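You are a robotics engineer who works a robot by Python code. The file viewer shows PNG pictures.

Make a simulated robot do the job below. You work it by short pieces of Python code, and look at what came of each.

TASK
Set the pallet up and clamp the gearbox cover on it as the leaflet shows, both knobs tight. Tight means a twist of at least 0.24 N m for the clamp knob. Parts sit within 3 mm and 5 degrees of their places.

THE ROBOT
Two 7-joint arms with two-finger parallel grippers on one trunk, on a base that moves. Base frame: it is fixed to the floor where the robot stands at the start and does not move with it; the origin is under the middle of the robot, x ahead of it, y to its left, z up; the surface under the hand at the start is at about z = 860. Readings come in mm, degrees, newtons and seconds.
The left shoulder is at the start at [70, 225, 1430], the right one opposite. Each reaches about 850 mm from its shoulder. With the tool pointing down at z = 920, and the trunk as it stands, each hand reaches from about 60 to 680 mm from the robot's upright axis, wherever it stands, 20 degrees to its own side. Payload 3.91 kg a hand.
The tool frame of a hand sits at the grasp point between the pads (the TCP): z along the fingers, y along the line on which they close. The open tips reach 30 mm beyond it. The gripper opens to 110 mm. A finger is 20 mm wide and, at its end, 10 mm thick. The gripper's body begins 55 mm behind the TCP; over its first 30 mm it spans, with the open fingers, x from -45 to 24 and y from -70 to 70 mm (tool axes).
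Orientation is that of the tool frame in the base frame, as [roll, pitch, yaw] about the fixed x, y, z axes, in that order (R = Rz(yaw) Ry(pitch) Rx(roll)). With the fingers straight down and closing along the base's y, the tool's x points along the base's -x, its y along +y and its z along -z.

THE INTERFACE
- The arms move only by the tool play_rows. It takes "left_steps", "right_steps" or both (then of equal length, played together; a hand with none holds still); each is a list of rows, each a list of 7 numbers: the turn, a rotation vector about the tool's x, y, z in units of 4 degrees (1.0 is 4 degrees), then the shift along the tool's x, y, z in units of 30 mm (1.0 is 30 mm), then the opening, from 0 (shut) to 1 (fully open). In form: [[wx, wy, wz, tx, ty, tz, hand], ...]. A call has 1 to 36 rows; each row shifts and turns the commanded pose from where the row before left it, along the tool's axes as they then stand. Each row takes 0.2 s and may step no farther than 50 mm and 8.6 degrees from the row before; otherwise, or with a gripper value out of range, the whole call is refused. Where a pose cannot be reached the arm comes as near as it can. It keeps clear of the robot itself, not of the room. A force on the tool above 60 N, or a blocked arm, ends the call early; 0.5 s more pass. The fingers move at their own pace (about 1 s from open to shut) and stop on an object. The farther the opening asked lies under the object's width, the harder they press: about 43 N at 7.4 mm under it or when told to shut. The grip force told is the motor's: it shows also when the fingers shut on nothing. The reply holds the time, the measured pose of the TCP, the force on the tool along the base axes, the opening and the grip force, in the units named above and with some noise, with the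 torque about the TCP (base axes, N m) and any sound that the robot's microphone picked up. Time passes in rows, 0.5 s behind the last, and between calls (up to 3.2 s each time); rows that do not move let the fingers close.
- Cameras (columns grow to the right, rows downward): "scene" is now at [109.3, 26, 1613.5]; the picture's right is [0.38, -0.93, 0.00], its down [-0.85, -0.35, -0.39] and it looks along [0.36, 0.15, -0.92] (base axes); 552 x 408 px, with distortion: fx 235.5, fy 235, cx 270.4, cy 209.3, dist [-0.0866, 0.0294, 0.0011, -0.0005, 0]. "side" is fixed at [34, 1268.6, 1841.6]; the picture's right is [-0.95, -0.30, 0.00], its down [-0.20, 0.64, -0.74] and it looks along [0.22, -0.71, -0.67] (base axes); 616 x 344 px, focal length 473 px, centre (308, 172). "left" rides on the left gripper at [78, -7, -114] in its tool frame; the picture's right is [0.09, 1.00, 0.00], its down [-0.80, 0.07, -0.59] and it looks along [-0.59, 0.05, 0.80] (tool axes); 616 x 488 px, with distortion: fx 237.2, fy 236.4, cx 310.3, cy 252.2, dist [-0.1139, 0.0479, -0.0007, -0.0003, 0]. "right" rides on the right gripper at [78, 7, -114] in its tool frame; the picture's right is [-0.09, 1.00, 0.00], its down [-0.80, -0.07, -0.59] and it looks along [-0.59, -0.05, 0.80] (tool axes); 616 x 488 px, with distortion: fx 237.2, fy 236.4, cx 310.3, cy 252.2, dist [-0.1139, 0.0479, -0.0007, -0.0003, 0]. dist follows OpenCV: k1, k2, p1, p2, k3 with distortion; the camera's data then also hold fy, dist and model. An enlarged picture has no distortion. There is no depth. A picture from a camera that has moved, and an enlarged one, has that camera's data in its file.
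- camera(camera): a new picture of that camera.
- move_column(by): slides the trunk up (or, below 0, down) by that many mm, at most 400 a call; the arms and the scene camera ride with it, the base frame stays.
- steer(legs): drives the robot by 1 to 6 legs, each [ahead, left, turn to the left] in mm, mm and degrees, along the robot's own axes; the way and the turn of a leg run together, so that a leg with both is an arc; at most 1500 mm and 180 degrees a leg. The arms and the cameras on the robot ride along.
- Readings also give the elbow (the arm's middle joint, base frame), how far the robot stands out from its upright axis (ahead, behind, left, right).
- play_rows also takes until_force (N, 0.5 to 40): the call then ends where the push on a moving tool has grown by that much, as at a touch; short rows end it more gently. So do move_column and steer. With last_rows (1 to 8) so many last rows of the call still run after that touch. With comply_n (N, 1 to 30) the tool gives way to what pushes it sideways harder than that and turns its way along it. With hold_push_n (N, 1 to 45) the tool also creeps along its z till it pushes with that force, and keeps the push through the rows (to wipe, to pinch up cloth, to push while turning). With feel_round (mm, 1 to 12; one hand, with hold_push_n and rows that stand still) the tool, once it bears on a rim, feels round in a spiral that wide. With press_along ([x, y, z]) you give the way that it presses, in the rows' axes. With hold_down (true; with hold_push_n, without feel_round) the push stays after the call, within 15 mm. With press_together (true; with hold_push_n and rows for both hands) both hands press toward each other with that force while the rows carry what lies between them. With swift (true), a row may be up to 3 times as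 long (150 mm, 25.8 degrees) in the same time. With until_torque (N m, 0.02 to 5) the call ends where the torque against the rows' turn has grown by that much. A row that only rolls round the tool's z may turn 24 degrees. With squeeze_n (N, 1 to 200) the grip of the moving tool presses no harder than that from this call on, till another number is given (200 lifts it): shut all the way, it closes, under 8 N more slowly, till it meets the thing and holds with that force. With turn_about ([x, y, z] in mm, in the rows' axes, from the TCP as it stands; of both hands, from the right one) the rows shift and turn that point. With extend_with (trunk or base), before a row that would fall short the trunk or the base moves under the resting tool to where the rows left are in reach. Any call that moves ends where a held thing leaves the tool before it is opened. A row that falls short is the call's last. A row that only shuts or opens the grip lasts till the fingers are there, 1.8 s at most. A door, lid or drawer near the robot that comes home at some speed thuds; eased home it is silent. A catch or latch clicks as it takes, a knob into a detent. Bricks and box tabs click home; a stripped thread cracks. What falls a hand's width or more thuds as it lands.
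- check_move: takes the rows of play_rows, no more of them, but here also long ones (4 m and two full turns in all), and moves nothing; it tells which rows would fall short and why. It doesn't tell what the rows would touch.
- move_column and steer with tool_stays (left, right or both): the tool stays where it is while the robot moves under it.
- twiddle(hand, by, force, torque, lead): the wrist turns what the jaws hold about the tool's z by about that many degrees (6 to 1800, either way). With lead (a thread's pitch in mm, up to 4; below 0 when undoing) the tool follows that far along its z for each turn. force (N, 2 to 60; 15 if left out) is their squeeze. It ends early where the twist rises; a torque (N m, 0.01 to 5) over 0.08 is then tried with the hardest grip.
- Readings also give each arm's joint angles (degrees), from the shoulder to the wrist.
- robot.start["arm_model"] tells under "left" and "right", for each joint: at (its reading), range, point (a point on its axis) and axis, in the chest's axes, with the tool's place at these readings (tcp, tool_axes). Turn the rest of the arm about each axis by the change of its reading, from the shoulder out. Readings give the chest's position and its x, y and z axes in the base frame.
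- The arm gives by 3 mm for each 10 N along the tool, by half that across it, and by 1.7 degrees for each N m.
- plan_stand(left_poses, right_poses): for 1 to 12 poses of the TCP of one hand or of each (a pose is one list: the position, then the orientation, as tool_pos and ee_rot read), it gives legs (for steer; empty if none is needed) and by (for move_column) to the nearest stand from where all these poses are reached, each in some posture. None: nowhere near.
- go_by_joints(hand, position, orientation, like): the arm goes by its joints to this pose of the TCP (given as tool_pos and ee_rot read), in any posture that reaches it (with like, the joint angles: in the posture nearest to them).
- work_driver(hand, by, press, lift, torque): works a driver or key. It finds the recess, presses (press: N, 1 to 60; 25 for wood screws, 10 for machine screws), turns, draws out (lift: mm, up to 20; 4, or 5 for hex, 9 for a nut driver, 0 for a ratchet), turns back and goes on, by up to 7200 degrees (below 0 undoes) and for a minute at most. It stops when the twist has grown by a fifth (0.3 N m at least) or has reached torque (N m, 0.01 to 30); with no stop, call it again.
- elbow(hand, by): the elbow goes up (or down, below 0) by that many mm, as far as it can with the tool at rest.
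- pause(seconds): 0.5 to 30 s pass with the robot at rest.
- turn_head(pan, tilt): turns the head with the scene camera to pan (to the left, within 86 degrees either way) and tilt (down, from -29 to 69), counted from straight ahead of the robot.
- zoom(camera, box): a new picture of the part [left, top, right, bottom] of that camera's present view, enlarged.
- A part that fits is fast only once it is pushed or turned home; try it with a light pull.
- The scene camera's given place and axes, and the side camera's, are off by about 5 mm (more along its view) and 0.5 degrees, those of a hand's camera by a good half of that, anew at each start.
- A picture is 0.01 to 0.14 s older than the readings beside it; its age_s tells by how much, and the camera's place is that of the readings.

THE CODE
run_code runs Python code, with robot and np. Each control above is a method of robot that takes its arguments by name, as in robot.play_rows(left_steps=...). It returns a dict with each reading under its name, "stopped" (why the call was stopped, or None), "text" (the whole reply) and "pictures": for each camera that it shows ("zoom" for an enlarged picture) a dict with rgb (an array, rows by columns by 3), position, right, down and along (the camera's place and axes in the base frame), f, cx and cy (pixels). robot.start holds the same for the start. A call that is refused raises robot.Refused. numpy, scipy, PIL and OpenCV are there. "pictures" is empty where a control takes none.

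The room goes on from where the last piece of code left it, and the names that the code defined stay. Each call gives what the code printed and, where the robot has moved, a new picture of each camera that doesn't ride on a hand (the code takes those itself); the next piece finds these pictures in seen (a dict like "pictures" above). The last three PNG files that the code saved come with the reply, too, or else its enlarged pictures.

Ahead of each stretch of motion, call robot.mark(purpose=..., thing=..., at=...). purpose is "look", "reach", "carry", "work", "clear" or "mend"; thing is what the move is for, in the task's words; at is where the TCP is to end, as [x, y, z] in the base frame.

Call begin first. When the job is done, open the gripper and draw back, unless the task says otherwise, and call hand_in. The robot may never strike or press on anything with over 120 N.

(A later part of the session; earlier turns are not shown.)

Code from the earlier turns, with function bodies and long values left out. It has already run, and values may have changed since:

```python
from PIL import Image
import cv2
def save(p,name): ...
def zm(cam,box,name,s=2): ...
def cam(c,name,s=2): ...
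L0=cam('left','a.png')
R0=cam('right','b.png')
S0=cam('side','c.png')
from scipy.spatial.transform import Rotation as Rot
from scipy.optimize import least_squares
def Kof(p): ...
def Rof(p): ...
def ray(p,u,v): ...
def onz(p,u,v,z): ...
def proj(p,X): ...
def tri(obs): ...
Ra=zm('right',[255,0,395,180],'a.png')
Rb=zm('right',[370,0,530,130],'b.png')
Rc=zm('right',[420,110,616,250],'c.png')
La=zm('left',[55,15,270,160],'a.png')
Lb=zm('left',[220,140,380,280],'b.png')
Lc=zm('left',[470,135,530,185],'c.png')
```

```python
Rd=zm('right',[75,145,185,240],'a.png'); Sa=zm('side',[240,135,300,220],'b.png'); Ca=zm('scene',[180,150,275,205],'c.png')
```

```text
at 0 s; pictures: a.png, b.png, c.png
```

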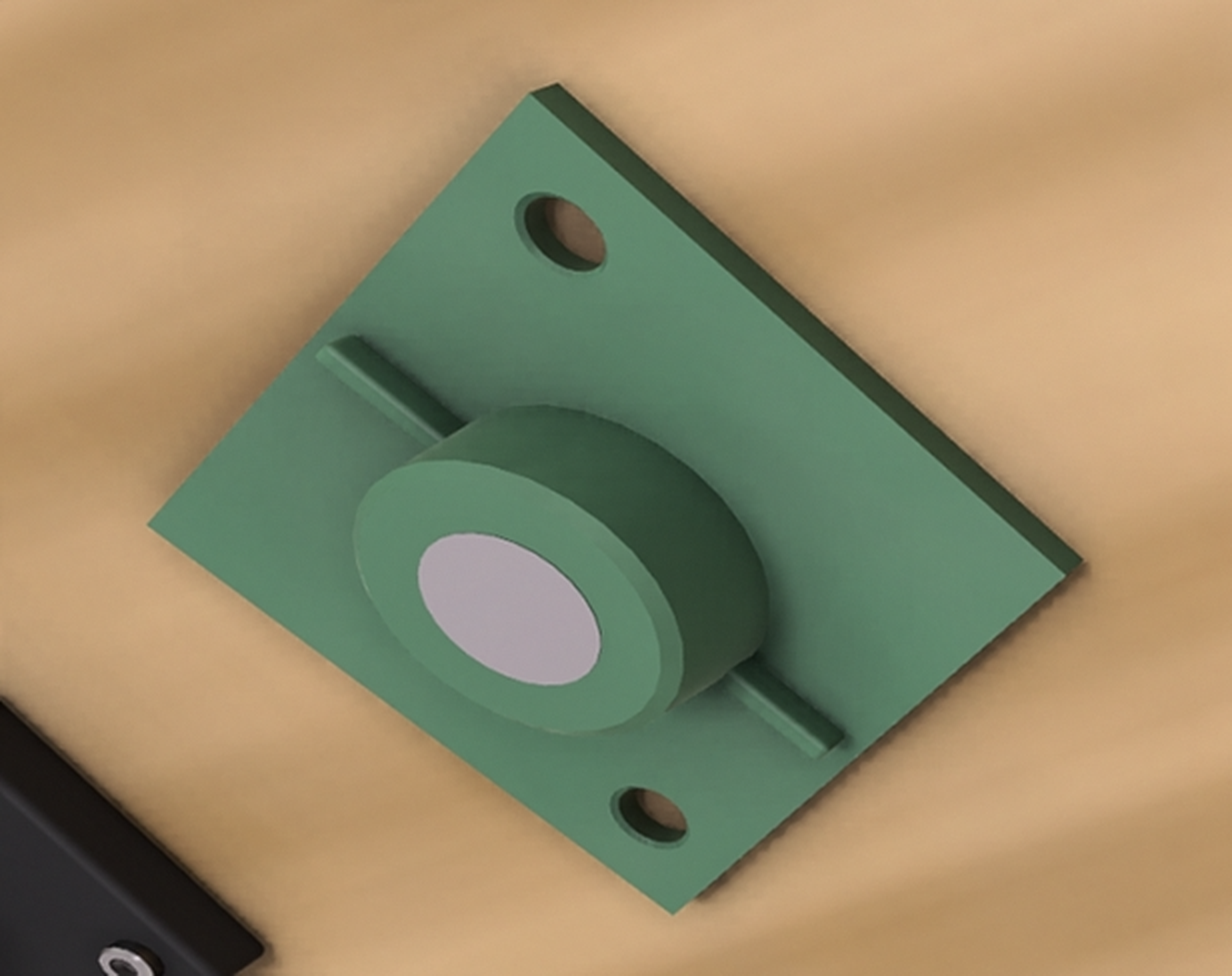

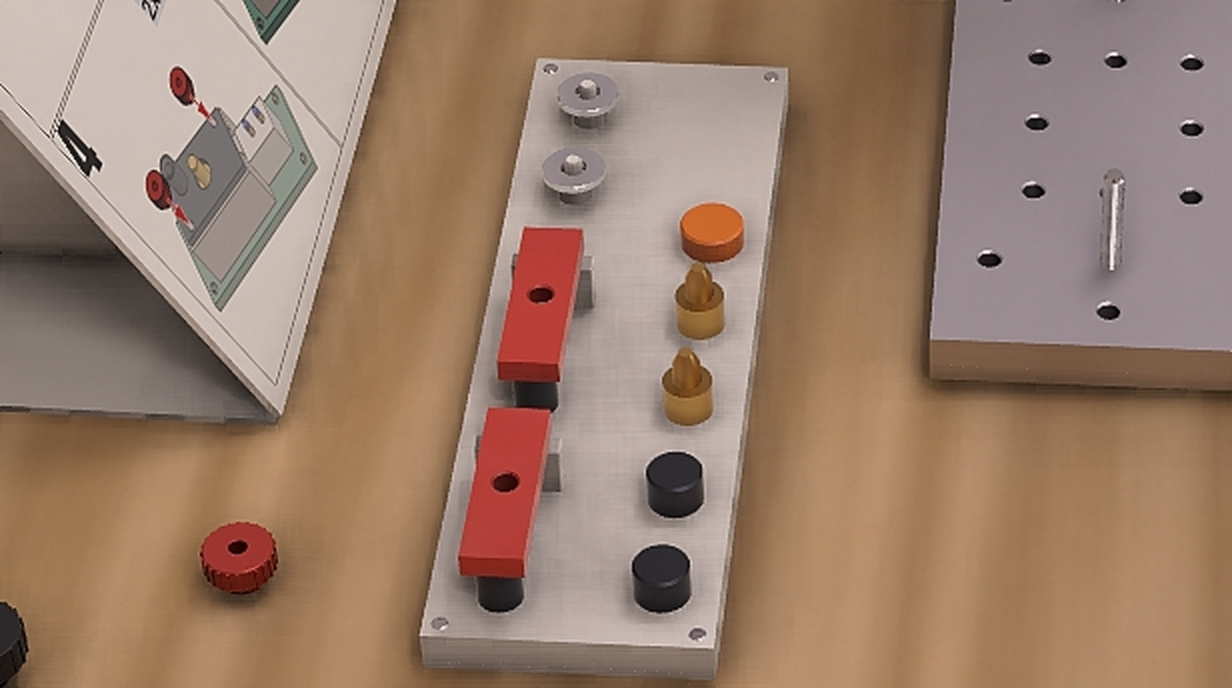

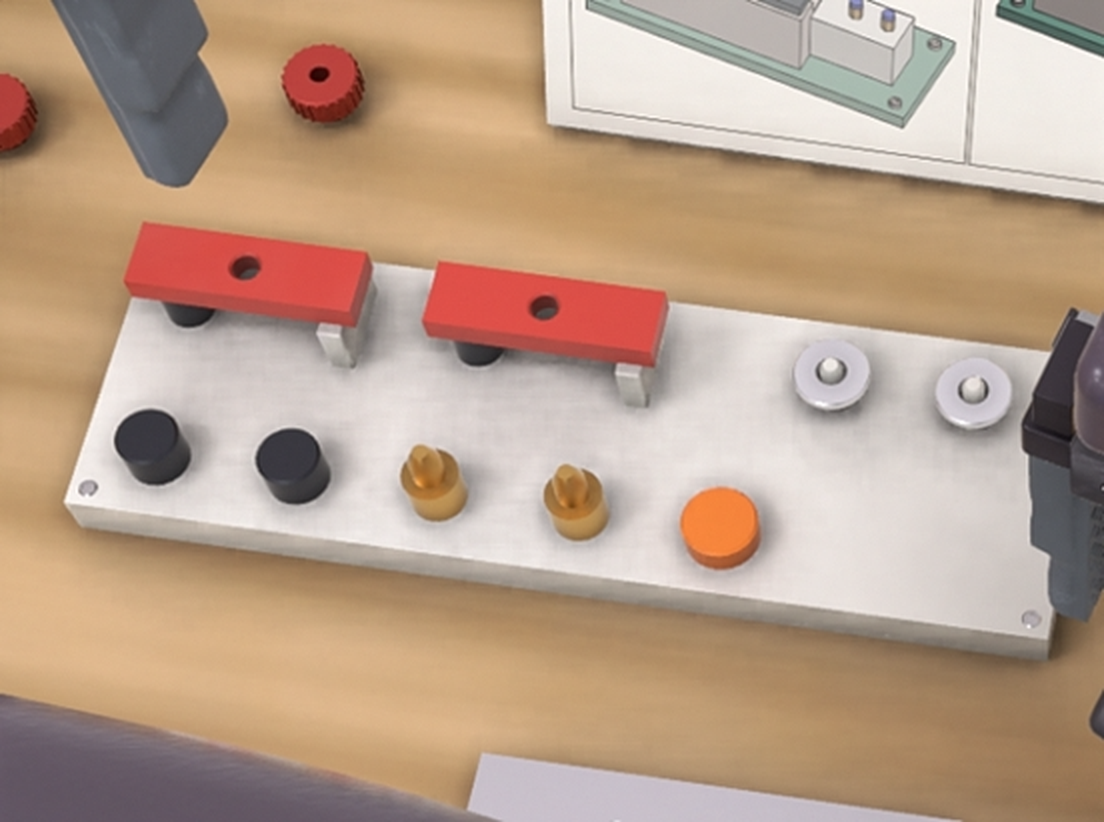

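```python
def state(r):
    return {h:(np.array(r[h+'_tool_pos'],float),Rot.from_euler('xyz',r[h+'_ee_rot'],degrees=True).as_matrix()) for h in ('left','right')}
for p,c in [(La,'left'),(Lb,'left'),(Lc,'left'),(L0,'left'),(Ra,'right'),(Rb,'right'),(Rc,'right'),(Rd,'right'),(R0,'right'),(Sa,'side'),(S0,'side'),(Ca,'scene')]: p['cam']=c
OBS=[]
def add(p,d,s=2,w=1.0):
    for k,(u,v) in d.items(): OBS.append((p,k,(u+0.5)/s,(v+0.5)/s,w))
add(La,dict(PH=(236,410),NR=(463,430),NM=(606,398),NL=(752,366),MR=(531,568),ML=(807,510),FR=(593,693),FM=(723,666),FL=(856,640),OR=(497,775),OL=(1012,675),HL=(1044,460),SL=(889,480),SR=(280,609),cNR=(66,325),cFL=(1186,725),cFR=(402,873)))
add(Ra,dict(PH=(473,397),NR=(742,364),NM=(936,281),NL=(1143,191),MR=(772,529),ML=(1148,379),FR=(799,675),FM=(970,610),FL=(1152,542),OR=(653,798),HR=(494,640),SR=(609,617),cNR=(298,330),cFR=(512,934)))
add(Rb,dict(NL=(438,262),NM=(153,385),ML=(445,520),FL=(451,745),FM=(201,838),OL=(711,754),SL=(923,364),cFL=(999,787)))
add(Rc,dict(plug=(230,541),pin1=(501,506),pin2=(741,437),rest1=(932,344),cl1=(561,705),cl2=(1047,577),w1=(124,783),red=(854,843),c1b=(750,616),c1c=(728,702),c1d=(387,788),c1a=(395,712)))
add(Lb,dict(plug=(243,310),pin1=(398,309),pin2=(573,281),rest1=(751,233),rest2=(928,204),cl1=(519,498),cl2=(871,445),w1=(213,523),red=(918,680),k1=(1085,867),c1a=(383,483),c1b=(646,444),c1c=(658,516),c1d=(400,554)))
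add(Sa,dict(w2=(586,85),w1=(571,160),cl1=(540,294),cl2=(505,482),plug=(712,226),pin1=(698,267),pin2=(685,352),rest1=(674,472),rest2=(661,565),red=(238,547),FR=(1039,58),MR=(1115,61),NR=(1191,63),FM=(1036,122),NM=(1191,129),FL=(1032,190),NL=(1190,197),OL=(989,259),HL=(1108,312),SL=(1114,176)))
add(Ca,dict(cl2=(245,267),cl1=(543,307),w1=(830,364),w2=(973,383),rest2=(147,433),rest1=(288,453),pin2=(422,451),pin1=(567,470),plug=(720,521),red=(319,74),cFL=(483,753)))
add(Lc,dict(k2=(670,511)))
add(S0,dict(k2=(501,585),k1=(381,425)),w=0.4); add(R0,dict(k1=(1143,526)),w=0.4)
CAMS=['left','right','side','scene']
CAL={c:np.zeros(6) for c in CAMS}
def corr(p,cal=None):
    e=(cal or CAL)[p['cam']]; R=Rof(p); U,_,Vt=np.linalg.svd(R); R=U@Vt
    R2=R@Rot.from_rotvec(np.radians(e[3:])).as_matrix()
    q=dict(p); q['position']=np.array(p['position'])+R@e[:3]; q['right'],q['down'],q['along']=R2.T; return q
from collections import defaultdict
PTS={}
def BA(extra=None):
    global CAL
    by=defaultdict(list)
    for p,k,u,v,w in OBS: by[k].append((p,u,v))
    names=[k for k in by if len({tuple(np.round(o[0]['position'])) for o in by[k]})>1]
    X0=[tri([(corr(p),u,v) for p,u,v in by[k]])[0] for k in names]
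    pics={id(o[0]):o[0] for o in OBS}
    grp={i:[(names.index(k),u,v,w) for p,k,u,v,w in OBS if id(p)==i and k in names] for i in pics}
    def f(x):
        cal={c:x[6*i:6*i+6] for i,c in enumerate(CAMS)}; X=x[24:].reshape(-1,3); res=[]
        for i,p in pics.items():
            if not grp[i]: continue
            g=np.array(grp[i]); q=corr(p,cal)
            res.append(((proj(q,X[g[:,0].astype(int)])-g[:,1:3])*g[:,3:4]/0.6).ravel())
        for c in CAMS:
            s=np.array([2,2,3,.25,.25,.25]) if c in('left','right') else np.array([4,4,7,.4,.4,.4])
            res.append(cal[c]/s)
        P=dict(zip(names,X))
        zs=np.array([P[k][2] for k in ['PH','NR','NM','NL','MR','ML','FR','FM','FL','OR','OL','HL','cNR','cFL','cFR']]); res.append((zs-zs.mean())/0.2)
        if extra: res.append(np.atleast_1d(extra(P,cal)))
        return np.concatenate(res)
    s=least_squares(f,np.concatenate([CAL[c] for c in CAMS]+X0))
    CAL={c:s.x[6*i:6*i+6] for i,c in enumerate(CAMS)}; PTS.update(zip(names,s.x[24:].reshape(-1,3)))
    print('rms',np.sqrt(np.mean(s.fun**2)),'max',np.abs(s.fun).max())
    for c in CAMS: print(c,CAL[c])
BA()
for k,v in PTS.items(): print(k,v)
Fa=zm('left',[150,185,260,285],'a.png'); Fb=zm('left',[370,195,480,295],'b.png');Fa['cam']=Fb['cam']='left'
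```

```text
rms 0.47229638897792375 max 2.1109498888668554
left [-0.28 -0.28  0.04 -0.03 -0.18  0.22]
right [ 0.34  0.57 -0.29 -0.12  0.07 -0.19]
side [-1.36  1.23  1.54 -0.61  0.17 -0.23]
scene [ 0.02  1.97 -3.22 -0.39 -0.16 -0.38]
PH [278.52  60.65 878.96]
NR [277.79 117.07 878.97]
NM [268.05 155.81 878.93]
NL [258.23 194.53 878.93]
MR [306.84 124.38 878.92]
ML [287.31 201.91 878.93]
FR [336.04 131.78 878.92]
FM [326.11 170.45 878.96]
FL [316.38 209.23 878.96]
OR [360.33  96.68 878.92]
OL [321.16 251.76 878.98]
HL [271.15 265.87 878.93]
SL [277.46 240.54 922.72]
SR [316.7   85.53 922.33]
cNR [264.89  26.2  878.88]
cFL [329.59 300.43 878.91]
cFR [391.04  57.98 878.99]
plug [425.13 268.02 881.78]
pin1 [414.18 311.42 901.08]
pin2 [403.3  354.85 901.05]
rest1 [392.25 398.7  886.6 ]
cl1 [462.81 343.2  902.35]
cl2 [439.5  435.16 902.51]
w1 [485.06 256.54 888.42]
red [528.82 466.42 873.77]
c1b [444.23 376.15 901.88]
c1c [464.95 380.81 902.77]
c1d [482.4  310.98 902.58]
c1a [462.31 306.62 901.09]
rest2 [381.27 442.01 887.23]
k1 [593.69 533.52 879.74]
w2 [495.9  213.39 889.25]
k2 [341.37 718.51 881.82]
at 0 s; pictures: a.png, b.png
```

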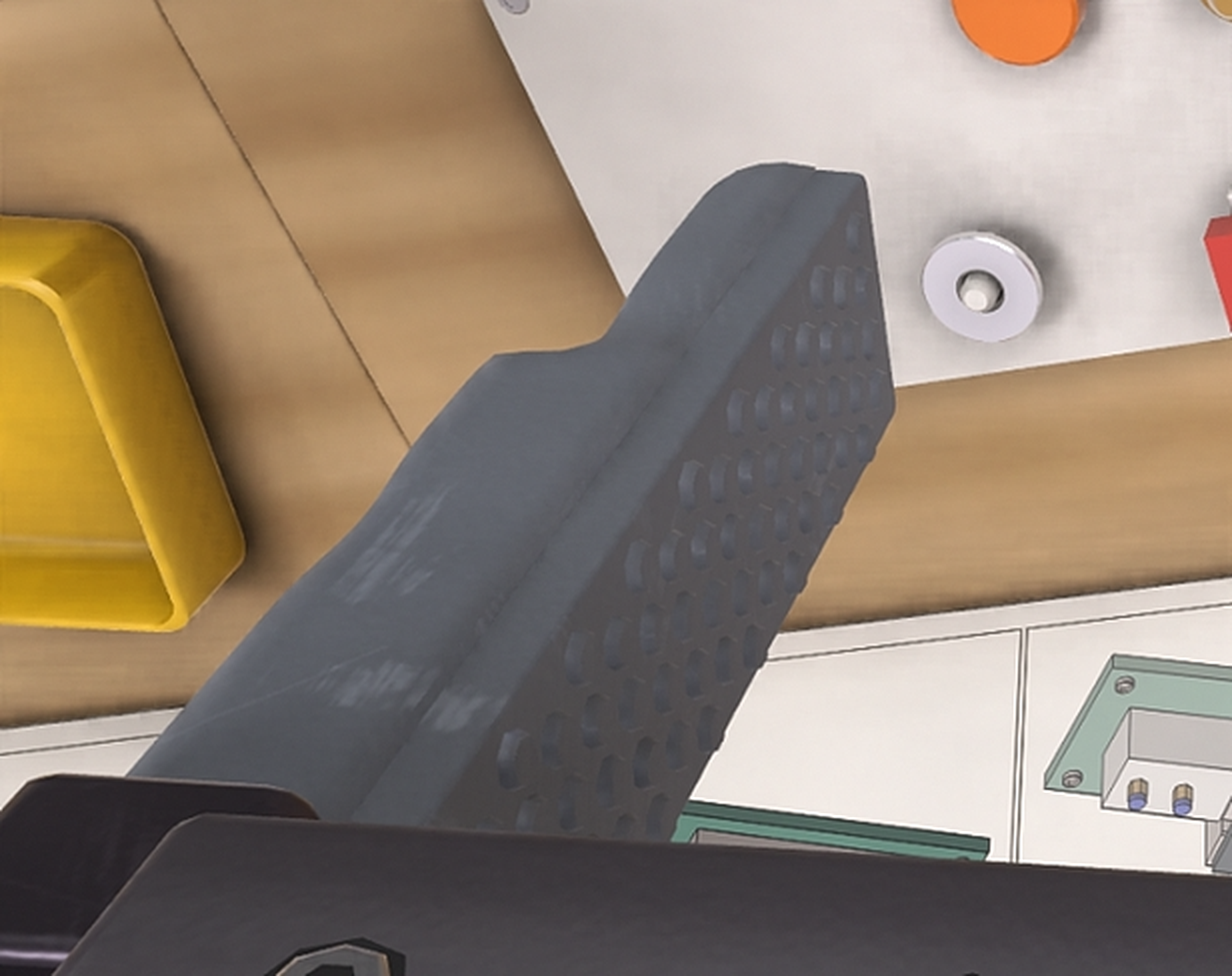

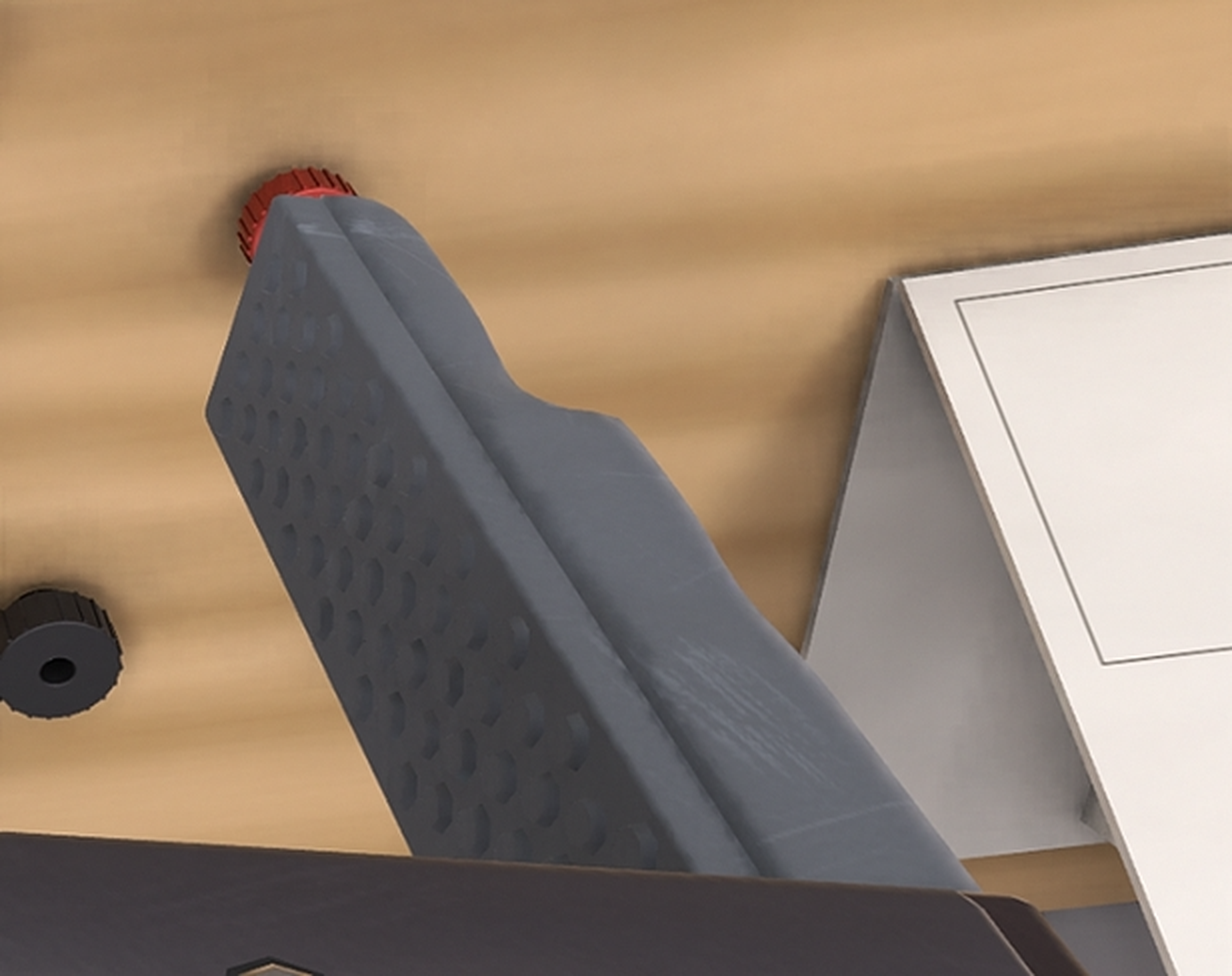

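```python
ST=state(robot.start)
def tool_ray(p,u,v,pose,s=2):
    q=corr(p); t,R=pose
    return R.T@(q['position']-t), R.T@ray(q,(u+.5)/s,(v+.5)/s)
for p,u,v,y in [(Fa,864,175,-55),(Fa,896,408,-55),(Fb,275,197,55),(Fb,205,412,55)]:
    o,d=tool_ray(p,u,v,ST['left']); print(o,o+d*(y-o[1])/d[1])
def oz(p,u,v,z,s=2): return onz(corr(p),(u+.5)/s,(v+.5)/s,z)
def T(*obs):
    return tri([(corr(p),(u+.5)/2,(v+.5)/2) for p,u,v in obs])
print('tray screws',T((Lb,994,120),(Sa,698,634),(Ca,88,487)),T((Sa,771,76),(Ca,1031,619)))
print('tray corner',T((Lb,1019,92),(Sa,716,648),(Ca,65,502)))
print('table seam',oz(La,53,81,860),oz(Ra,287,27,860),T((La,53,81),(Ra,287,27)))
d=lambda a,b:np.linalg.norm(a-b)
print('plug dia',d(oz(Lb,196,310,881.8),oz(Lb,291,310,881.8)))
print('rest dia',d(oz(Lb,712,233,886.8),oz(Lb,790,233,886.8)))
print('pin dia',d(oz(Lb,541,262,886.8),oz(Lb,612,262,886.8)), 'nose',d(oz(Lb,553,272,893),oz(Lb,596,272,893)))
print('washer dia',d(oz(Lb,175,520,882),oz(Lb,261,520,882)),d(oz(Lb,199,520,882),oz(Lb,236,520,882)))
print('knob dia',d(oz(Lb,1036,867,881),oz(Lb,1133,867,881)))
print('hole dia',d(oz(Ra,718,364,879),oz(Ra,766,364,879)),d(oz(Ra,431,397,879),oz(Ra,516,397,879)))
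for k,(u,v) in dict(h1=(561,233),h2=(650,817),c1=(531,93),c2=(1064,575),c3=(673,914),c4=(147,524)).items(): print(k,oz(Rd,u,v,866))
print('edge',oz(Rd,558,83,860),oz(Rd,1084,560,860))
for z in (880,884,888): print(oz(Rd,510,608,z))
ang=lambda a,b:np.degrees(np.arctan2(*(b-a)[1::-1]))
print(ang(PTS['NR'],PTS['NL']),ang(PTS['SR'],PTS['SL']),ang(PTS['plug'],PTS['rest2']))
Sb=zm('side',[252,140,292,192],'a.png',2);Sb['cam']='side'
Sc=zm('side',[230,282,270,306],'b.png',2);Sc['cam']='side'
Cb=zm('scene',[352,225,400,265],'c.png',2);Cb['cam']='scene'
```

```text
[  77.28   -5.36 -113.19] [  6.4 -55.   35.7]
[  77.28   -5.36 -113.19] [-13.25 -55.    36.03]
[  77.28   -5.36 -113.19] [10.28 55.   27.44]
[  77.28   -5.36 -113.19] [-8.02 55.   27.55]
tray screws (array([362.91, 457.02, 874.03]), [0.16, 0.11, 0.08]) (array([435.52, 168.26, 873.08]), [0.33, 0.33])
tray corner (array([355.47, 461.32, 874.06]), [0.68, 0.62, 0.31])
table seam [218.45  32.37 860.  ] [218.69  30.27 860.  ] (array([218.05,  29.87, 856.84]), [0.05, 0.05])
plug dia 24.988514770590935
rest dia 19.682563349911973
pin dia 18.112715856229418 nose 10.842590457178694
washer dia 24.569671350157957 10.570677914299146
knob dia 32.387949048888856
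hole dia 9.99128311616872 17.930787411841706
h1 [ 361.94 -198.41  866.  ]
h2 [ 453.25 -237.67  866.  ]
c1 [ 343.85 -191.86  866.  ]
c2 [ 417.56 -150.13  866.  ]
c3 [ 471.72 -244.16  866.  ]
c4 [ 397.98 -286.3   866.  ]
edge [ 343.86 -192.19  860.  ] [ 417.68 -149.96  860.  ]
[ 410.46 -225.74  880.  ]
[ 408.96 -221.95  884.  ]
[ 407.46 -218.16  888.  ]
104.17221609023136 104.20425389593191 104.14992296092919
at 0 s; pictures: a.png, b.png, c.png
```

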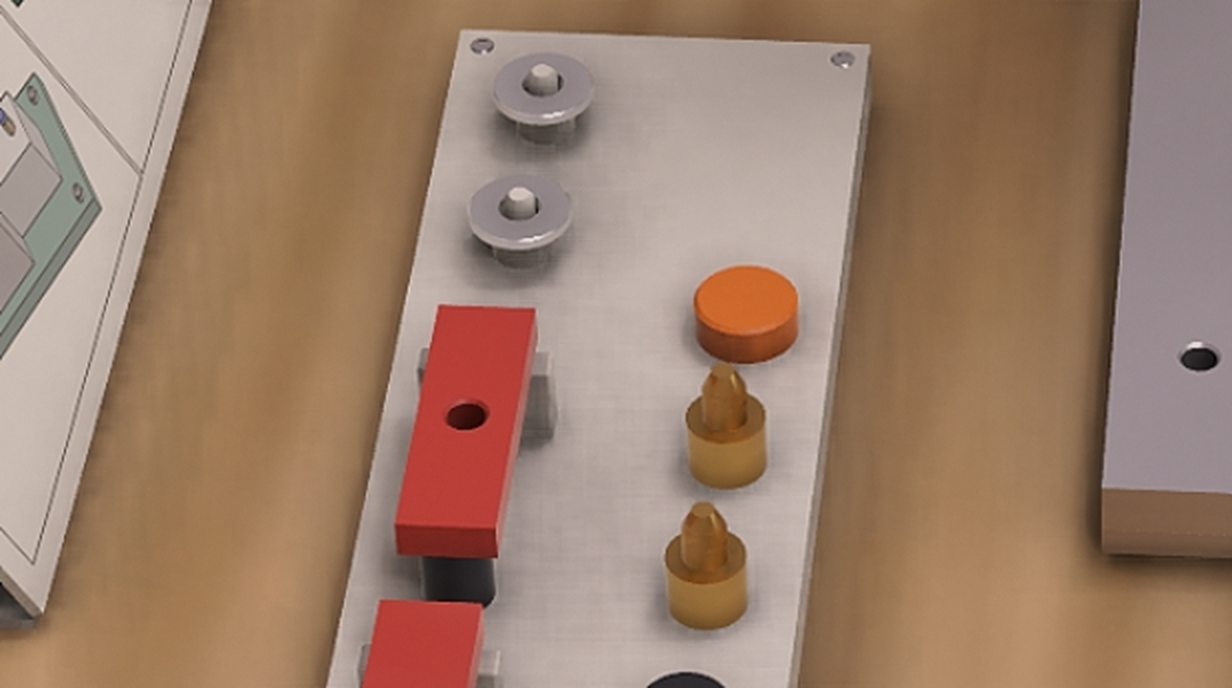

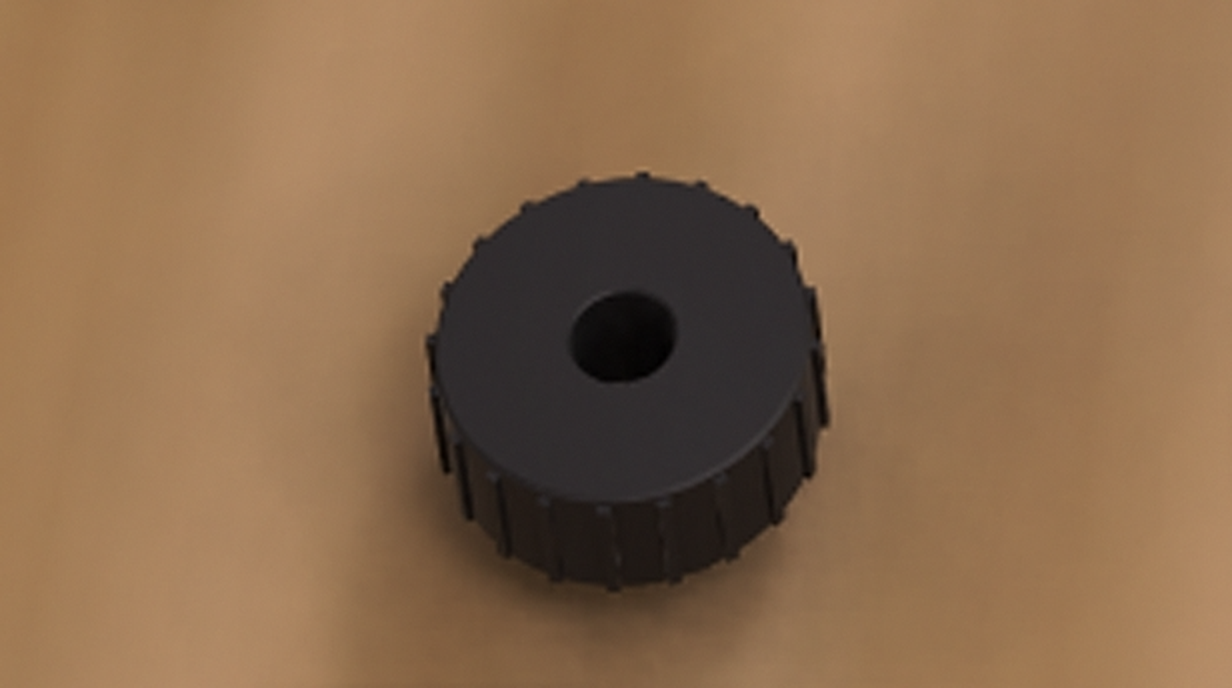

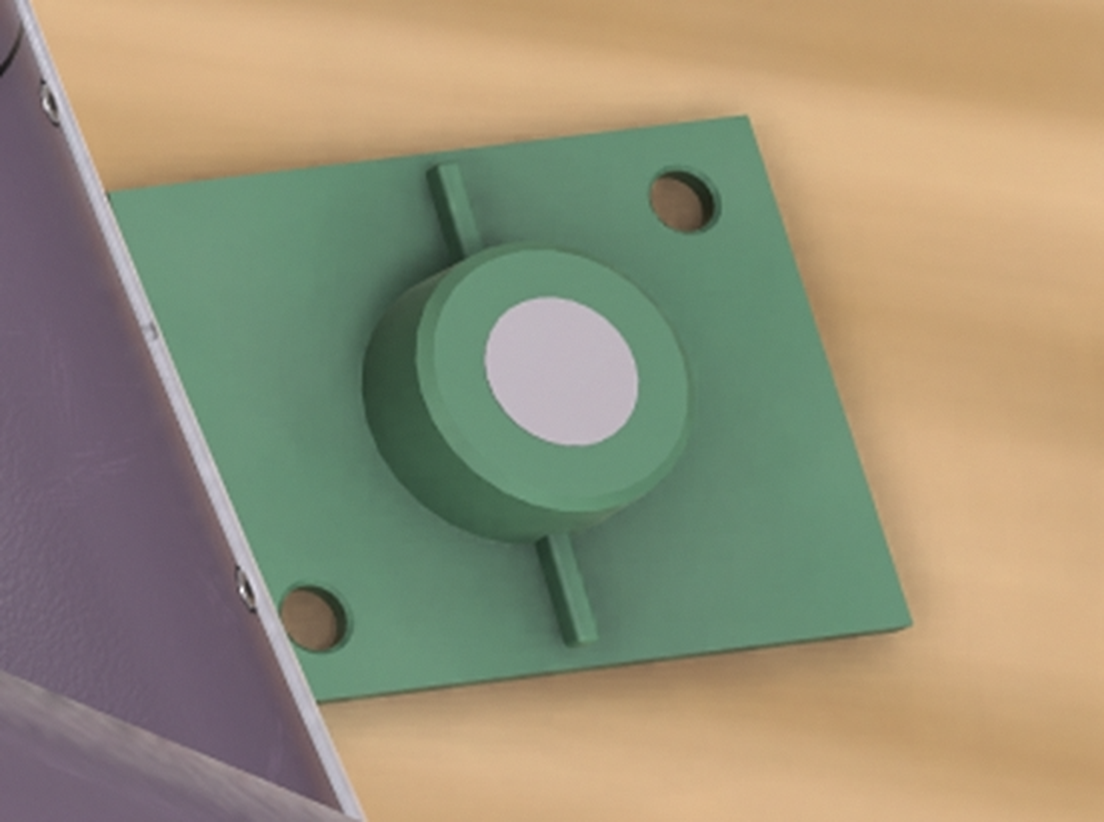

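```python
for p,h in ((L0,'left'),(La,'left'),(Fa,'left'),(R0,'right'),(Rd,'right')):
    t,R=ST[h]; print(h,R.T@(p['position']-t)); print(np.round(R.T@Rof(p),4).T.tolist())
r=robot.camera(camera='left'); print(r['text'])
Ga=zm('right',[150,195,260,295],'a.png'); Gb=zm('right',[370,185,480,285],'b.png');Ga['cam']=Gb['cam']='right'
```

```text
left [  77.11   -5.06 -113.39]
[[0.0889, 0.9961, -0.0012], [-0.8021, 0.0708, -0.5928], [-0.5905, 0.0537, 0.8053]]
left [  77.11   -5.06 -113.39]
[[0.0889, 0.9961, -0.0012], [-0.8021, 0.0708, -0.5928], [-0.5905, 0.0537, 0.8053]]
left [  77.11   -5.06 -113.39]
[[0.0889, 0.9961, -0.0012], [-0.8021, 0.0708, -0.5928], [-0.5905, 0.0537, 0.8053]]
right [  78.8     8.4  -112.28]
[[-0.0862, 0.9963, -0.0018], [-0.8015, -0.0705, -0.5939], [-0.5919, -0.0498, 0.8046]]
right [  78.8     8.4  -112.28]
[[-0.0862, 0.9963, -0.0018], [-0.8015, -0.0705, -0.5939], [-0.5919, -0.0498, 0.8046]]
taken
at 0 s; pictures: a.png, b.png
```

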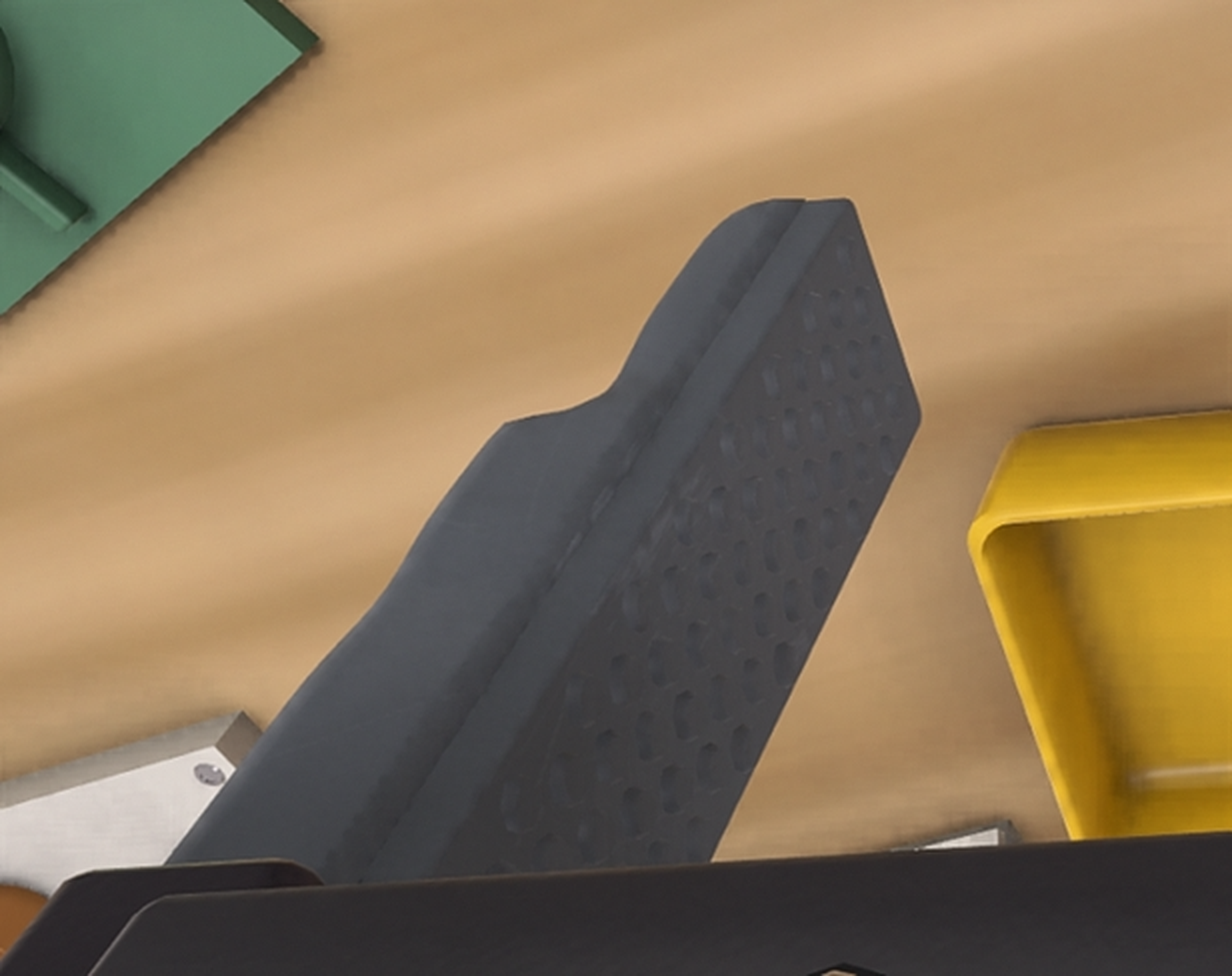

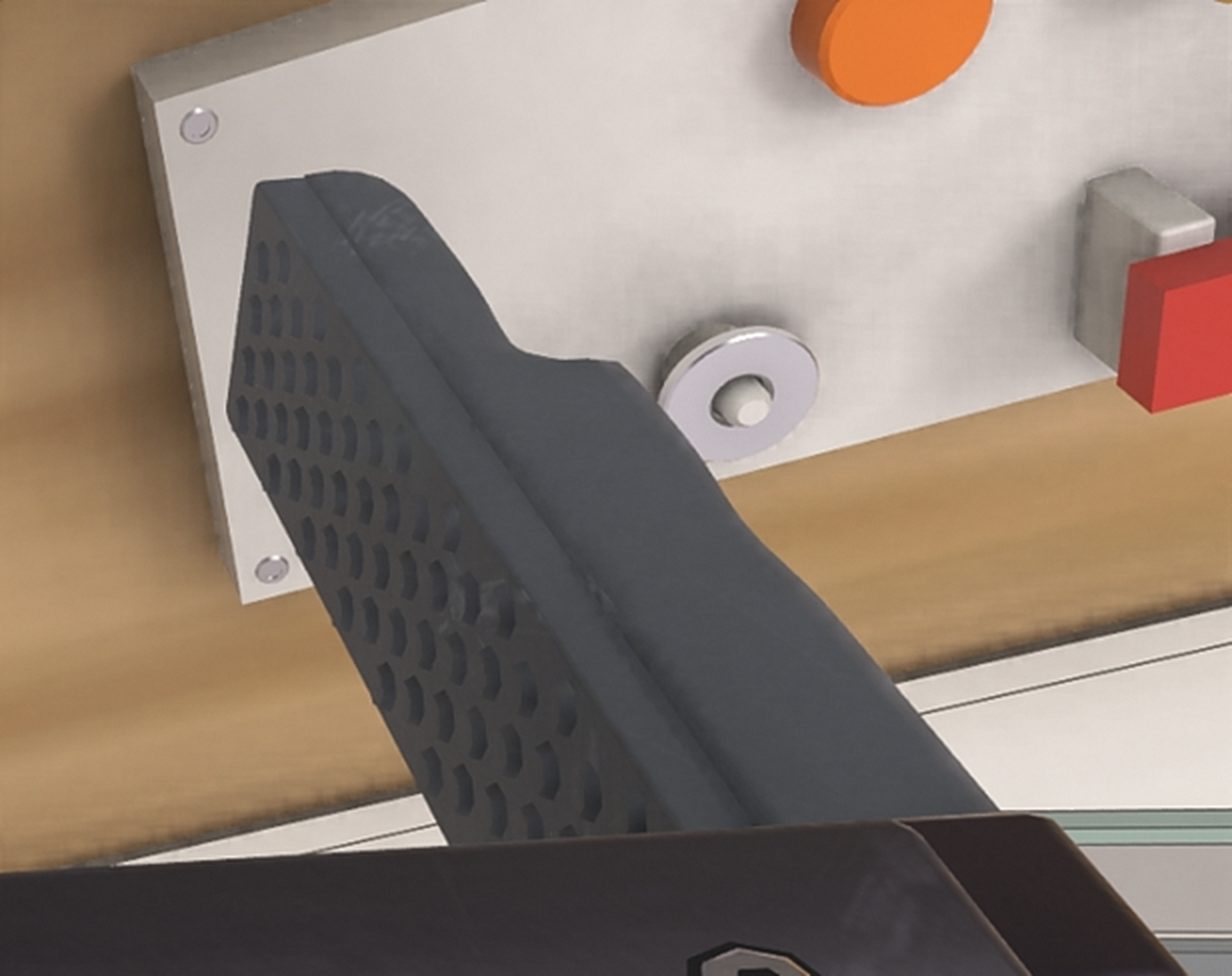

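```python
FING=[(Fa,864,175,1,-1,'left'),(Fa,896,408,-1,-1,'left'),(Fb,275,197,1,1,'left'),(Fb,205,412,-1,1,'left'),
      (Ga,852,199,1,-1,'right'),(Ga,922,417,-1,-1,'right'),(Gb,256,182,1,1,'right'),(Gb,226,413,-1,1,'right')]
for p,u,v,sx,sy,h in FING: print(h,sx,sy,np.round([((u+.5)/2-p['cx'])/p['f'],((v+.5)/2-p['cy'])/p['f']],4).tolist())
add(Gb,dict(w1=(751,411),ts2=(198,125),ts3=(271,568))); add(Sb,dict(ts2=(843,59),ts3=(482,46),w2=(541,71),w1=(518,193),pin1=(723,369),pin2=(703,509),plug=(746,300),cl1=(466,414)))
add(Ca,dict(ts2=(1031,619),ts1=(88,487))); add(Lb,dict(ts1=(994,120))); add(Sa,dict(ts1=(698,634)))
add(Sc,dict(k2=(623,336)))
add(Rd,dict(h1=(561,233),h2=(650,817),cc3=(673,914),cc4=(147,524),boss=(510,608))); add(Cb,dict(h1=(317,617),h2=(686,201),cc3=(748,116),cc4=(913,624),boss=(562,370)))
def extra(P,cal):
    res=[]
    for p,u,v,sx,sy,h in FING:
        t,R=ST[h]; q=corr(p,cal); X=t+R@np.array([9.5*sx,55*sy,30.])
        r=ray(q,(u+.5)/2,(v+.5)/2); e=np.cross(X-q['position'],r); res+=list(e/0.25)
    return res
BA(extra)
for p,u,v,sx,sy,h in FING:
    o,d_=tool_ray(p,u,v,ST[h]); print(o,o+d_*(55*sy-o[1])/d_[1])
for k,v in PTS.items(): print(k,v)
```

```text
left 1 -1 [-0.3489, -0.2186]
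left -1 -1 [-0.3344, -0.1124]
left 1 1 [0.3489, -0.1645]
left -1 1 [0.3169, -0.0661]
right 1 -1 [-0.3537, -0.163]
right -1 -1 [-0.3218, -0.0637]
right 1 1 [0.3405, -0.2163]
right -1 1 [0.3268, -0.1105]
rms 0.5336299870292323 max 3.8824404360984017
left [-1.55 -0.5  -1.55 -0.08 -0.24  0.21]
right [-0.63  1.46 -1.86 -0.01  0.03 -0.18]
side [-0.02  0.54  3.51 -0.54  0.17 -0.26]
scene [-1.4   2.87 -3.84 -0.32  0.   -0.5 ]
[  78.29   -6.73 -114.34] [  9.51 -55.    29.83]
[  78.29   -6.73 -114.34] [ -9.51 -55.    30.09]
[  78.29   -6.73 -114.34] [ 9.42 55.   29.87]
[  78.29   -6.73 -114.34] [-9.37 55.   30.  ]
[  78.78    7.77 -114.64] [  9.42 -55.    30.17]
[  78.78    7.77 -114.64] [ -9.47 -55.    29.97]
[  78.78    7.77 -114.64] [ 9.48 55.   30.  ]
[  78.78    7.77 -114.64] [-9.54 55.   30.15]
PH [277.64  59.64 881.39]
NR [276.95 115.95 881.4 ]
NM [267.25 154.62 881.36]
NL [257.46 193.27 881.36]
MR [305.94 123.22 881.35]
ML [286.49 200.6  881.36]
FR [335.08 130.58 881.35]
FM [325.19 169.17 881.38]
FL [315.5  207.88 881.37]
OR [359.28  95.53 881.35]
OL [320.29 250.3  881.39]
HL [270.39 264.44 881.35]
SL [276.74 239.19 925.  ]
SR [315.78  84.45 924.69]
cNR [264.01  25.26 881.31]
cFL [328.74 298.79 881.35]
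cFR [389.88  56.89 881.42]
plug [424.01 266.35 884.34]
pin1 [413.16 309.67 903.49]
pin2 [402.31 353.04 903.29]
rest1 [391.3  396.87 888.72]
cl1 [461.75 341.46 904.49]
cl2 [438.48 433.27 904.47]
w1 [483.67 255.11 891.7 ]
red [527.67 464.45 875.66]
c1b [443.18 374.31 903.98]
c1c [463.88 378.95 904.83]
c1d [481.24 309.25 904.68]
c1a [461.18 304.91 903.23]
rest2 [380.4  440.05 889.01]
k1 [592.66 531.35 881.59]
w2 [494.65 212.08 892.04]
k2 [341.16 717.83 881.4 ]
ts2 [434.82 166.95 875.36]
ts3 [520.06 188.4  875.11]
ts1 [362.14 454.99 875.78]
h1 [ 361.99 -203.93  862.39]
h2 [ 454.86 -244.27  861.74]
cc3 [ 473.54 -250.64  861.98]
cc4 [ 398.5  -293.25  862.31]
boss [ 408.17 -223.54  885.22]
at 0 s; pictures: none, as the robot has not moved
```

```python
from scipy.spatial.transform import Slerp
RD=np.diag([-1.,1,-1])
def RY(yaw): return Rot.from_euler('z',yaw,degrees=True).as_matrix()@RD
def yawof(R): return np.degrees(np.arctan2(-R[0,1],R[1,1]))
LAST=dict(robot.start); OPEN={'left':110.,'right':110.}; YAW={'left':0.,'right':0.}
def upd(r,show=None):
    global ST
    LAST.update({k:v for k,v in r.items() if k!='pictures'}); ST=state(LAST)
    for h in YAW: YAW[h]+= (yawof(ST[h][1])-YAW[h]+180)%360-180
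    for h in (show or []):
        R=ST[h][1]
        print('t',r.get('time_s'),h,ST[h][0],'yaw %.1f'%YAW[h],'lean',np.degrees(R[:2,2]),'F',LAST[h+'_ft_force'],'T',LAST[h+'_ft_torque'],'w',LAST[h+'_width'],LAST[h+'_finger_force'],'q',LAST[h+'_joint angles'])
    if r.get('stopped'): print('STOPPED:',r['stopped'])
    known=set(robot.start.keys())
    for k in r:
        if k not in known: print(k,':',r[k])
    return r
def path(h,wps,rad=25,v=42,w=8.0,acc=14,vend=None,n=None):
    """wps: (pos,yaw,opening); rounded corners, eased speed. returns list of (pos,yaw,open)"""
    P=[np.r_[ST[h][0],YAW[h],OPEN[h]]]+[np.r_[p,y,o] for p,y,o in wps]
    D=[P[0]]
    for i in range(1,len(P)-1):
        a,b,c=P[i-1],P[i],P[i+1]; la=np.linalg.norm((b-a)[:3]); lc=np.linalg.norm((c-b)[:3])
        ri=rad[i-1] if np.ndim(rad) else rad
        s=b+(a-b)*min(.5,ri/max(la,1e-6)); e=b+(c-b)*min(.5,ri/max(lc,1e-6))
        D+=list(np.linspace(D[-1],s,60)[1:])+[(1-t)**2*s+2*t*(1-t)*b+t*t*e for t in np.linspace(0,1,30)[1:]]
    D+=list(np.linspace(D[-1],P[-1],80)[1:]); D=np.array(D)
    dl=np.linalg.norm(np.diff(D[:,:3],axis=0),axis=1); ds=np.maximum(np.maximum(dl,np.abs(np.diff(D[:,3]))*v/w),1e-6)
    S=np.r_[0,np.cumsum(ds)]; sm=(S[1:]+S[:-1])/2
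    sp=np.minimum(v,np.minimum(np.sqrt(2*acc*sm),np.sqrt(2*acc*(S[-1]-sm))))
    Tm=np.r_[0,np.cumsum(ds/sp)]; N=n or max(1,int(np.ceil(Tm[-1])))
    tt=np.linspace(0,Tm[-1],N+1)[1:]
    return np.stack([np.interp(tt,Tm,D[:,k]) for k in range(5)],1)
def rows(h,Q,start=None,Rt=None):
    t,R=start or ST[h]; out=[]
    E0=Rot.from_matrix(RY(yawof(R)).T@R).as_rotvec(); E1=np.zeros(3) if Rt is None else Rt
    for i,q in enumerate(Q):
        f=(i+1)/len(Q); R2=RY(q[3])@Rot.from_rotvec(E0*(1-f)+E1*f).as_matrix()
        wv=np.degrees(Rot.from_matrix(R.T@R2).as_rotvec())/4; dv=R.T@(q[:3]-t)/30
        out.append([float(x) for x in np.r_[wv,dv,np.clip(q[4]/110,0,1)]]); t,R=q[:3],R2
    return out
def play(L=None,R=None,**kw):
    a={}
    if L is not None and R is not None:
        n=max(len(L),len(R)); L=L+[[0]*6+[L[-1][6]]]*(n-len(L)); R=R+[[0]*6+[R[-1][6]]]*(n-len(R))
    if L is not None: a['left_steps']=L
    if R is not None: a['right_steps']=R
    r=robot.play_rows(**a,**kw)
    if L is not None: OPEN['left']=L[-1][6]*110
    if R is not None: OPEN['right']=R[-1][6]*110
    return upd(r,[h for h,x in (('left',L),('right',R)) if x is not None])
def ph(h,rw,**kw): return play(L=rw,**kw) if h=='left' else play(R=rw,**kw)
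def xy(k,z): return np.r_[PTS[k][:2],z]
Y0=14.2
QL=path('left',[(xy('pin1',1000),Y0,36),(xy('pin1',950),Y0,32)])
QR=path('right',[([408,-221,1000],29.8,70),([408,-221,960],29.8,66)])
print(len(QL),len(QR))
print(robot.check_move(left_steps=rows('left',QL))['text']); print(robot.check_move(right_steps=rows('right',QR))['text'])
def pose(p,y): return [float(x) for x in np.r_[p,Rot.from_matrix(RY(y)).as_euler('xyz',degrees=True)]]
print(robot.plan_stand(left_poses=[pose(xy('k1',895),Y0),pose(xy('k2',895),Y0),pose(xy('PH',913),Y0),pose(xy('w2',910),Y0),pose(xy('cl1',925),Y0-90),pose(xy('SR',930),Y0+90),pose(xy('SR',1000),Y0+90),pose(xy('SL',930),Y0-90)],right_poses=[pose([408,-221,900],30),pose([296,162,930],Y0)])['text'])
```

```text
9 11
left hand would fall short: row 7, 8, 9 (row 7: joint 1, 2 at its end (1 is at the shoulder); short by 11.0 mm and 0.0 degrees; another posture of the arm reaches the last pose; with extend_with the robot looks for a place from which the rows are in reach)
right hand would fall short: row 4, 5, 6, 7, 8, 9 (row 4: the arm would meet the robot's body; short by 40.0 mm and 4.0 degrees; another posture of the arm reaches the last pose; with extend_with the robot looks for a place from which the rows are in reach)
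legs: [[-75.0, 225.0, 0.0], [0.0, 0.0, -15.0]]
by: -400.0
at 0 s; pictures: scene, side
```

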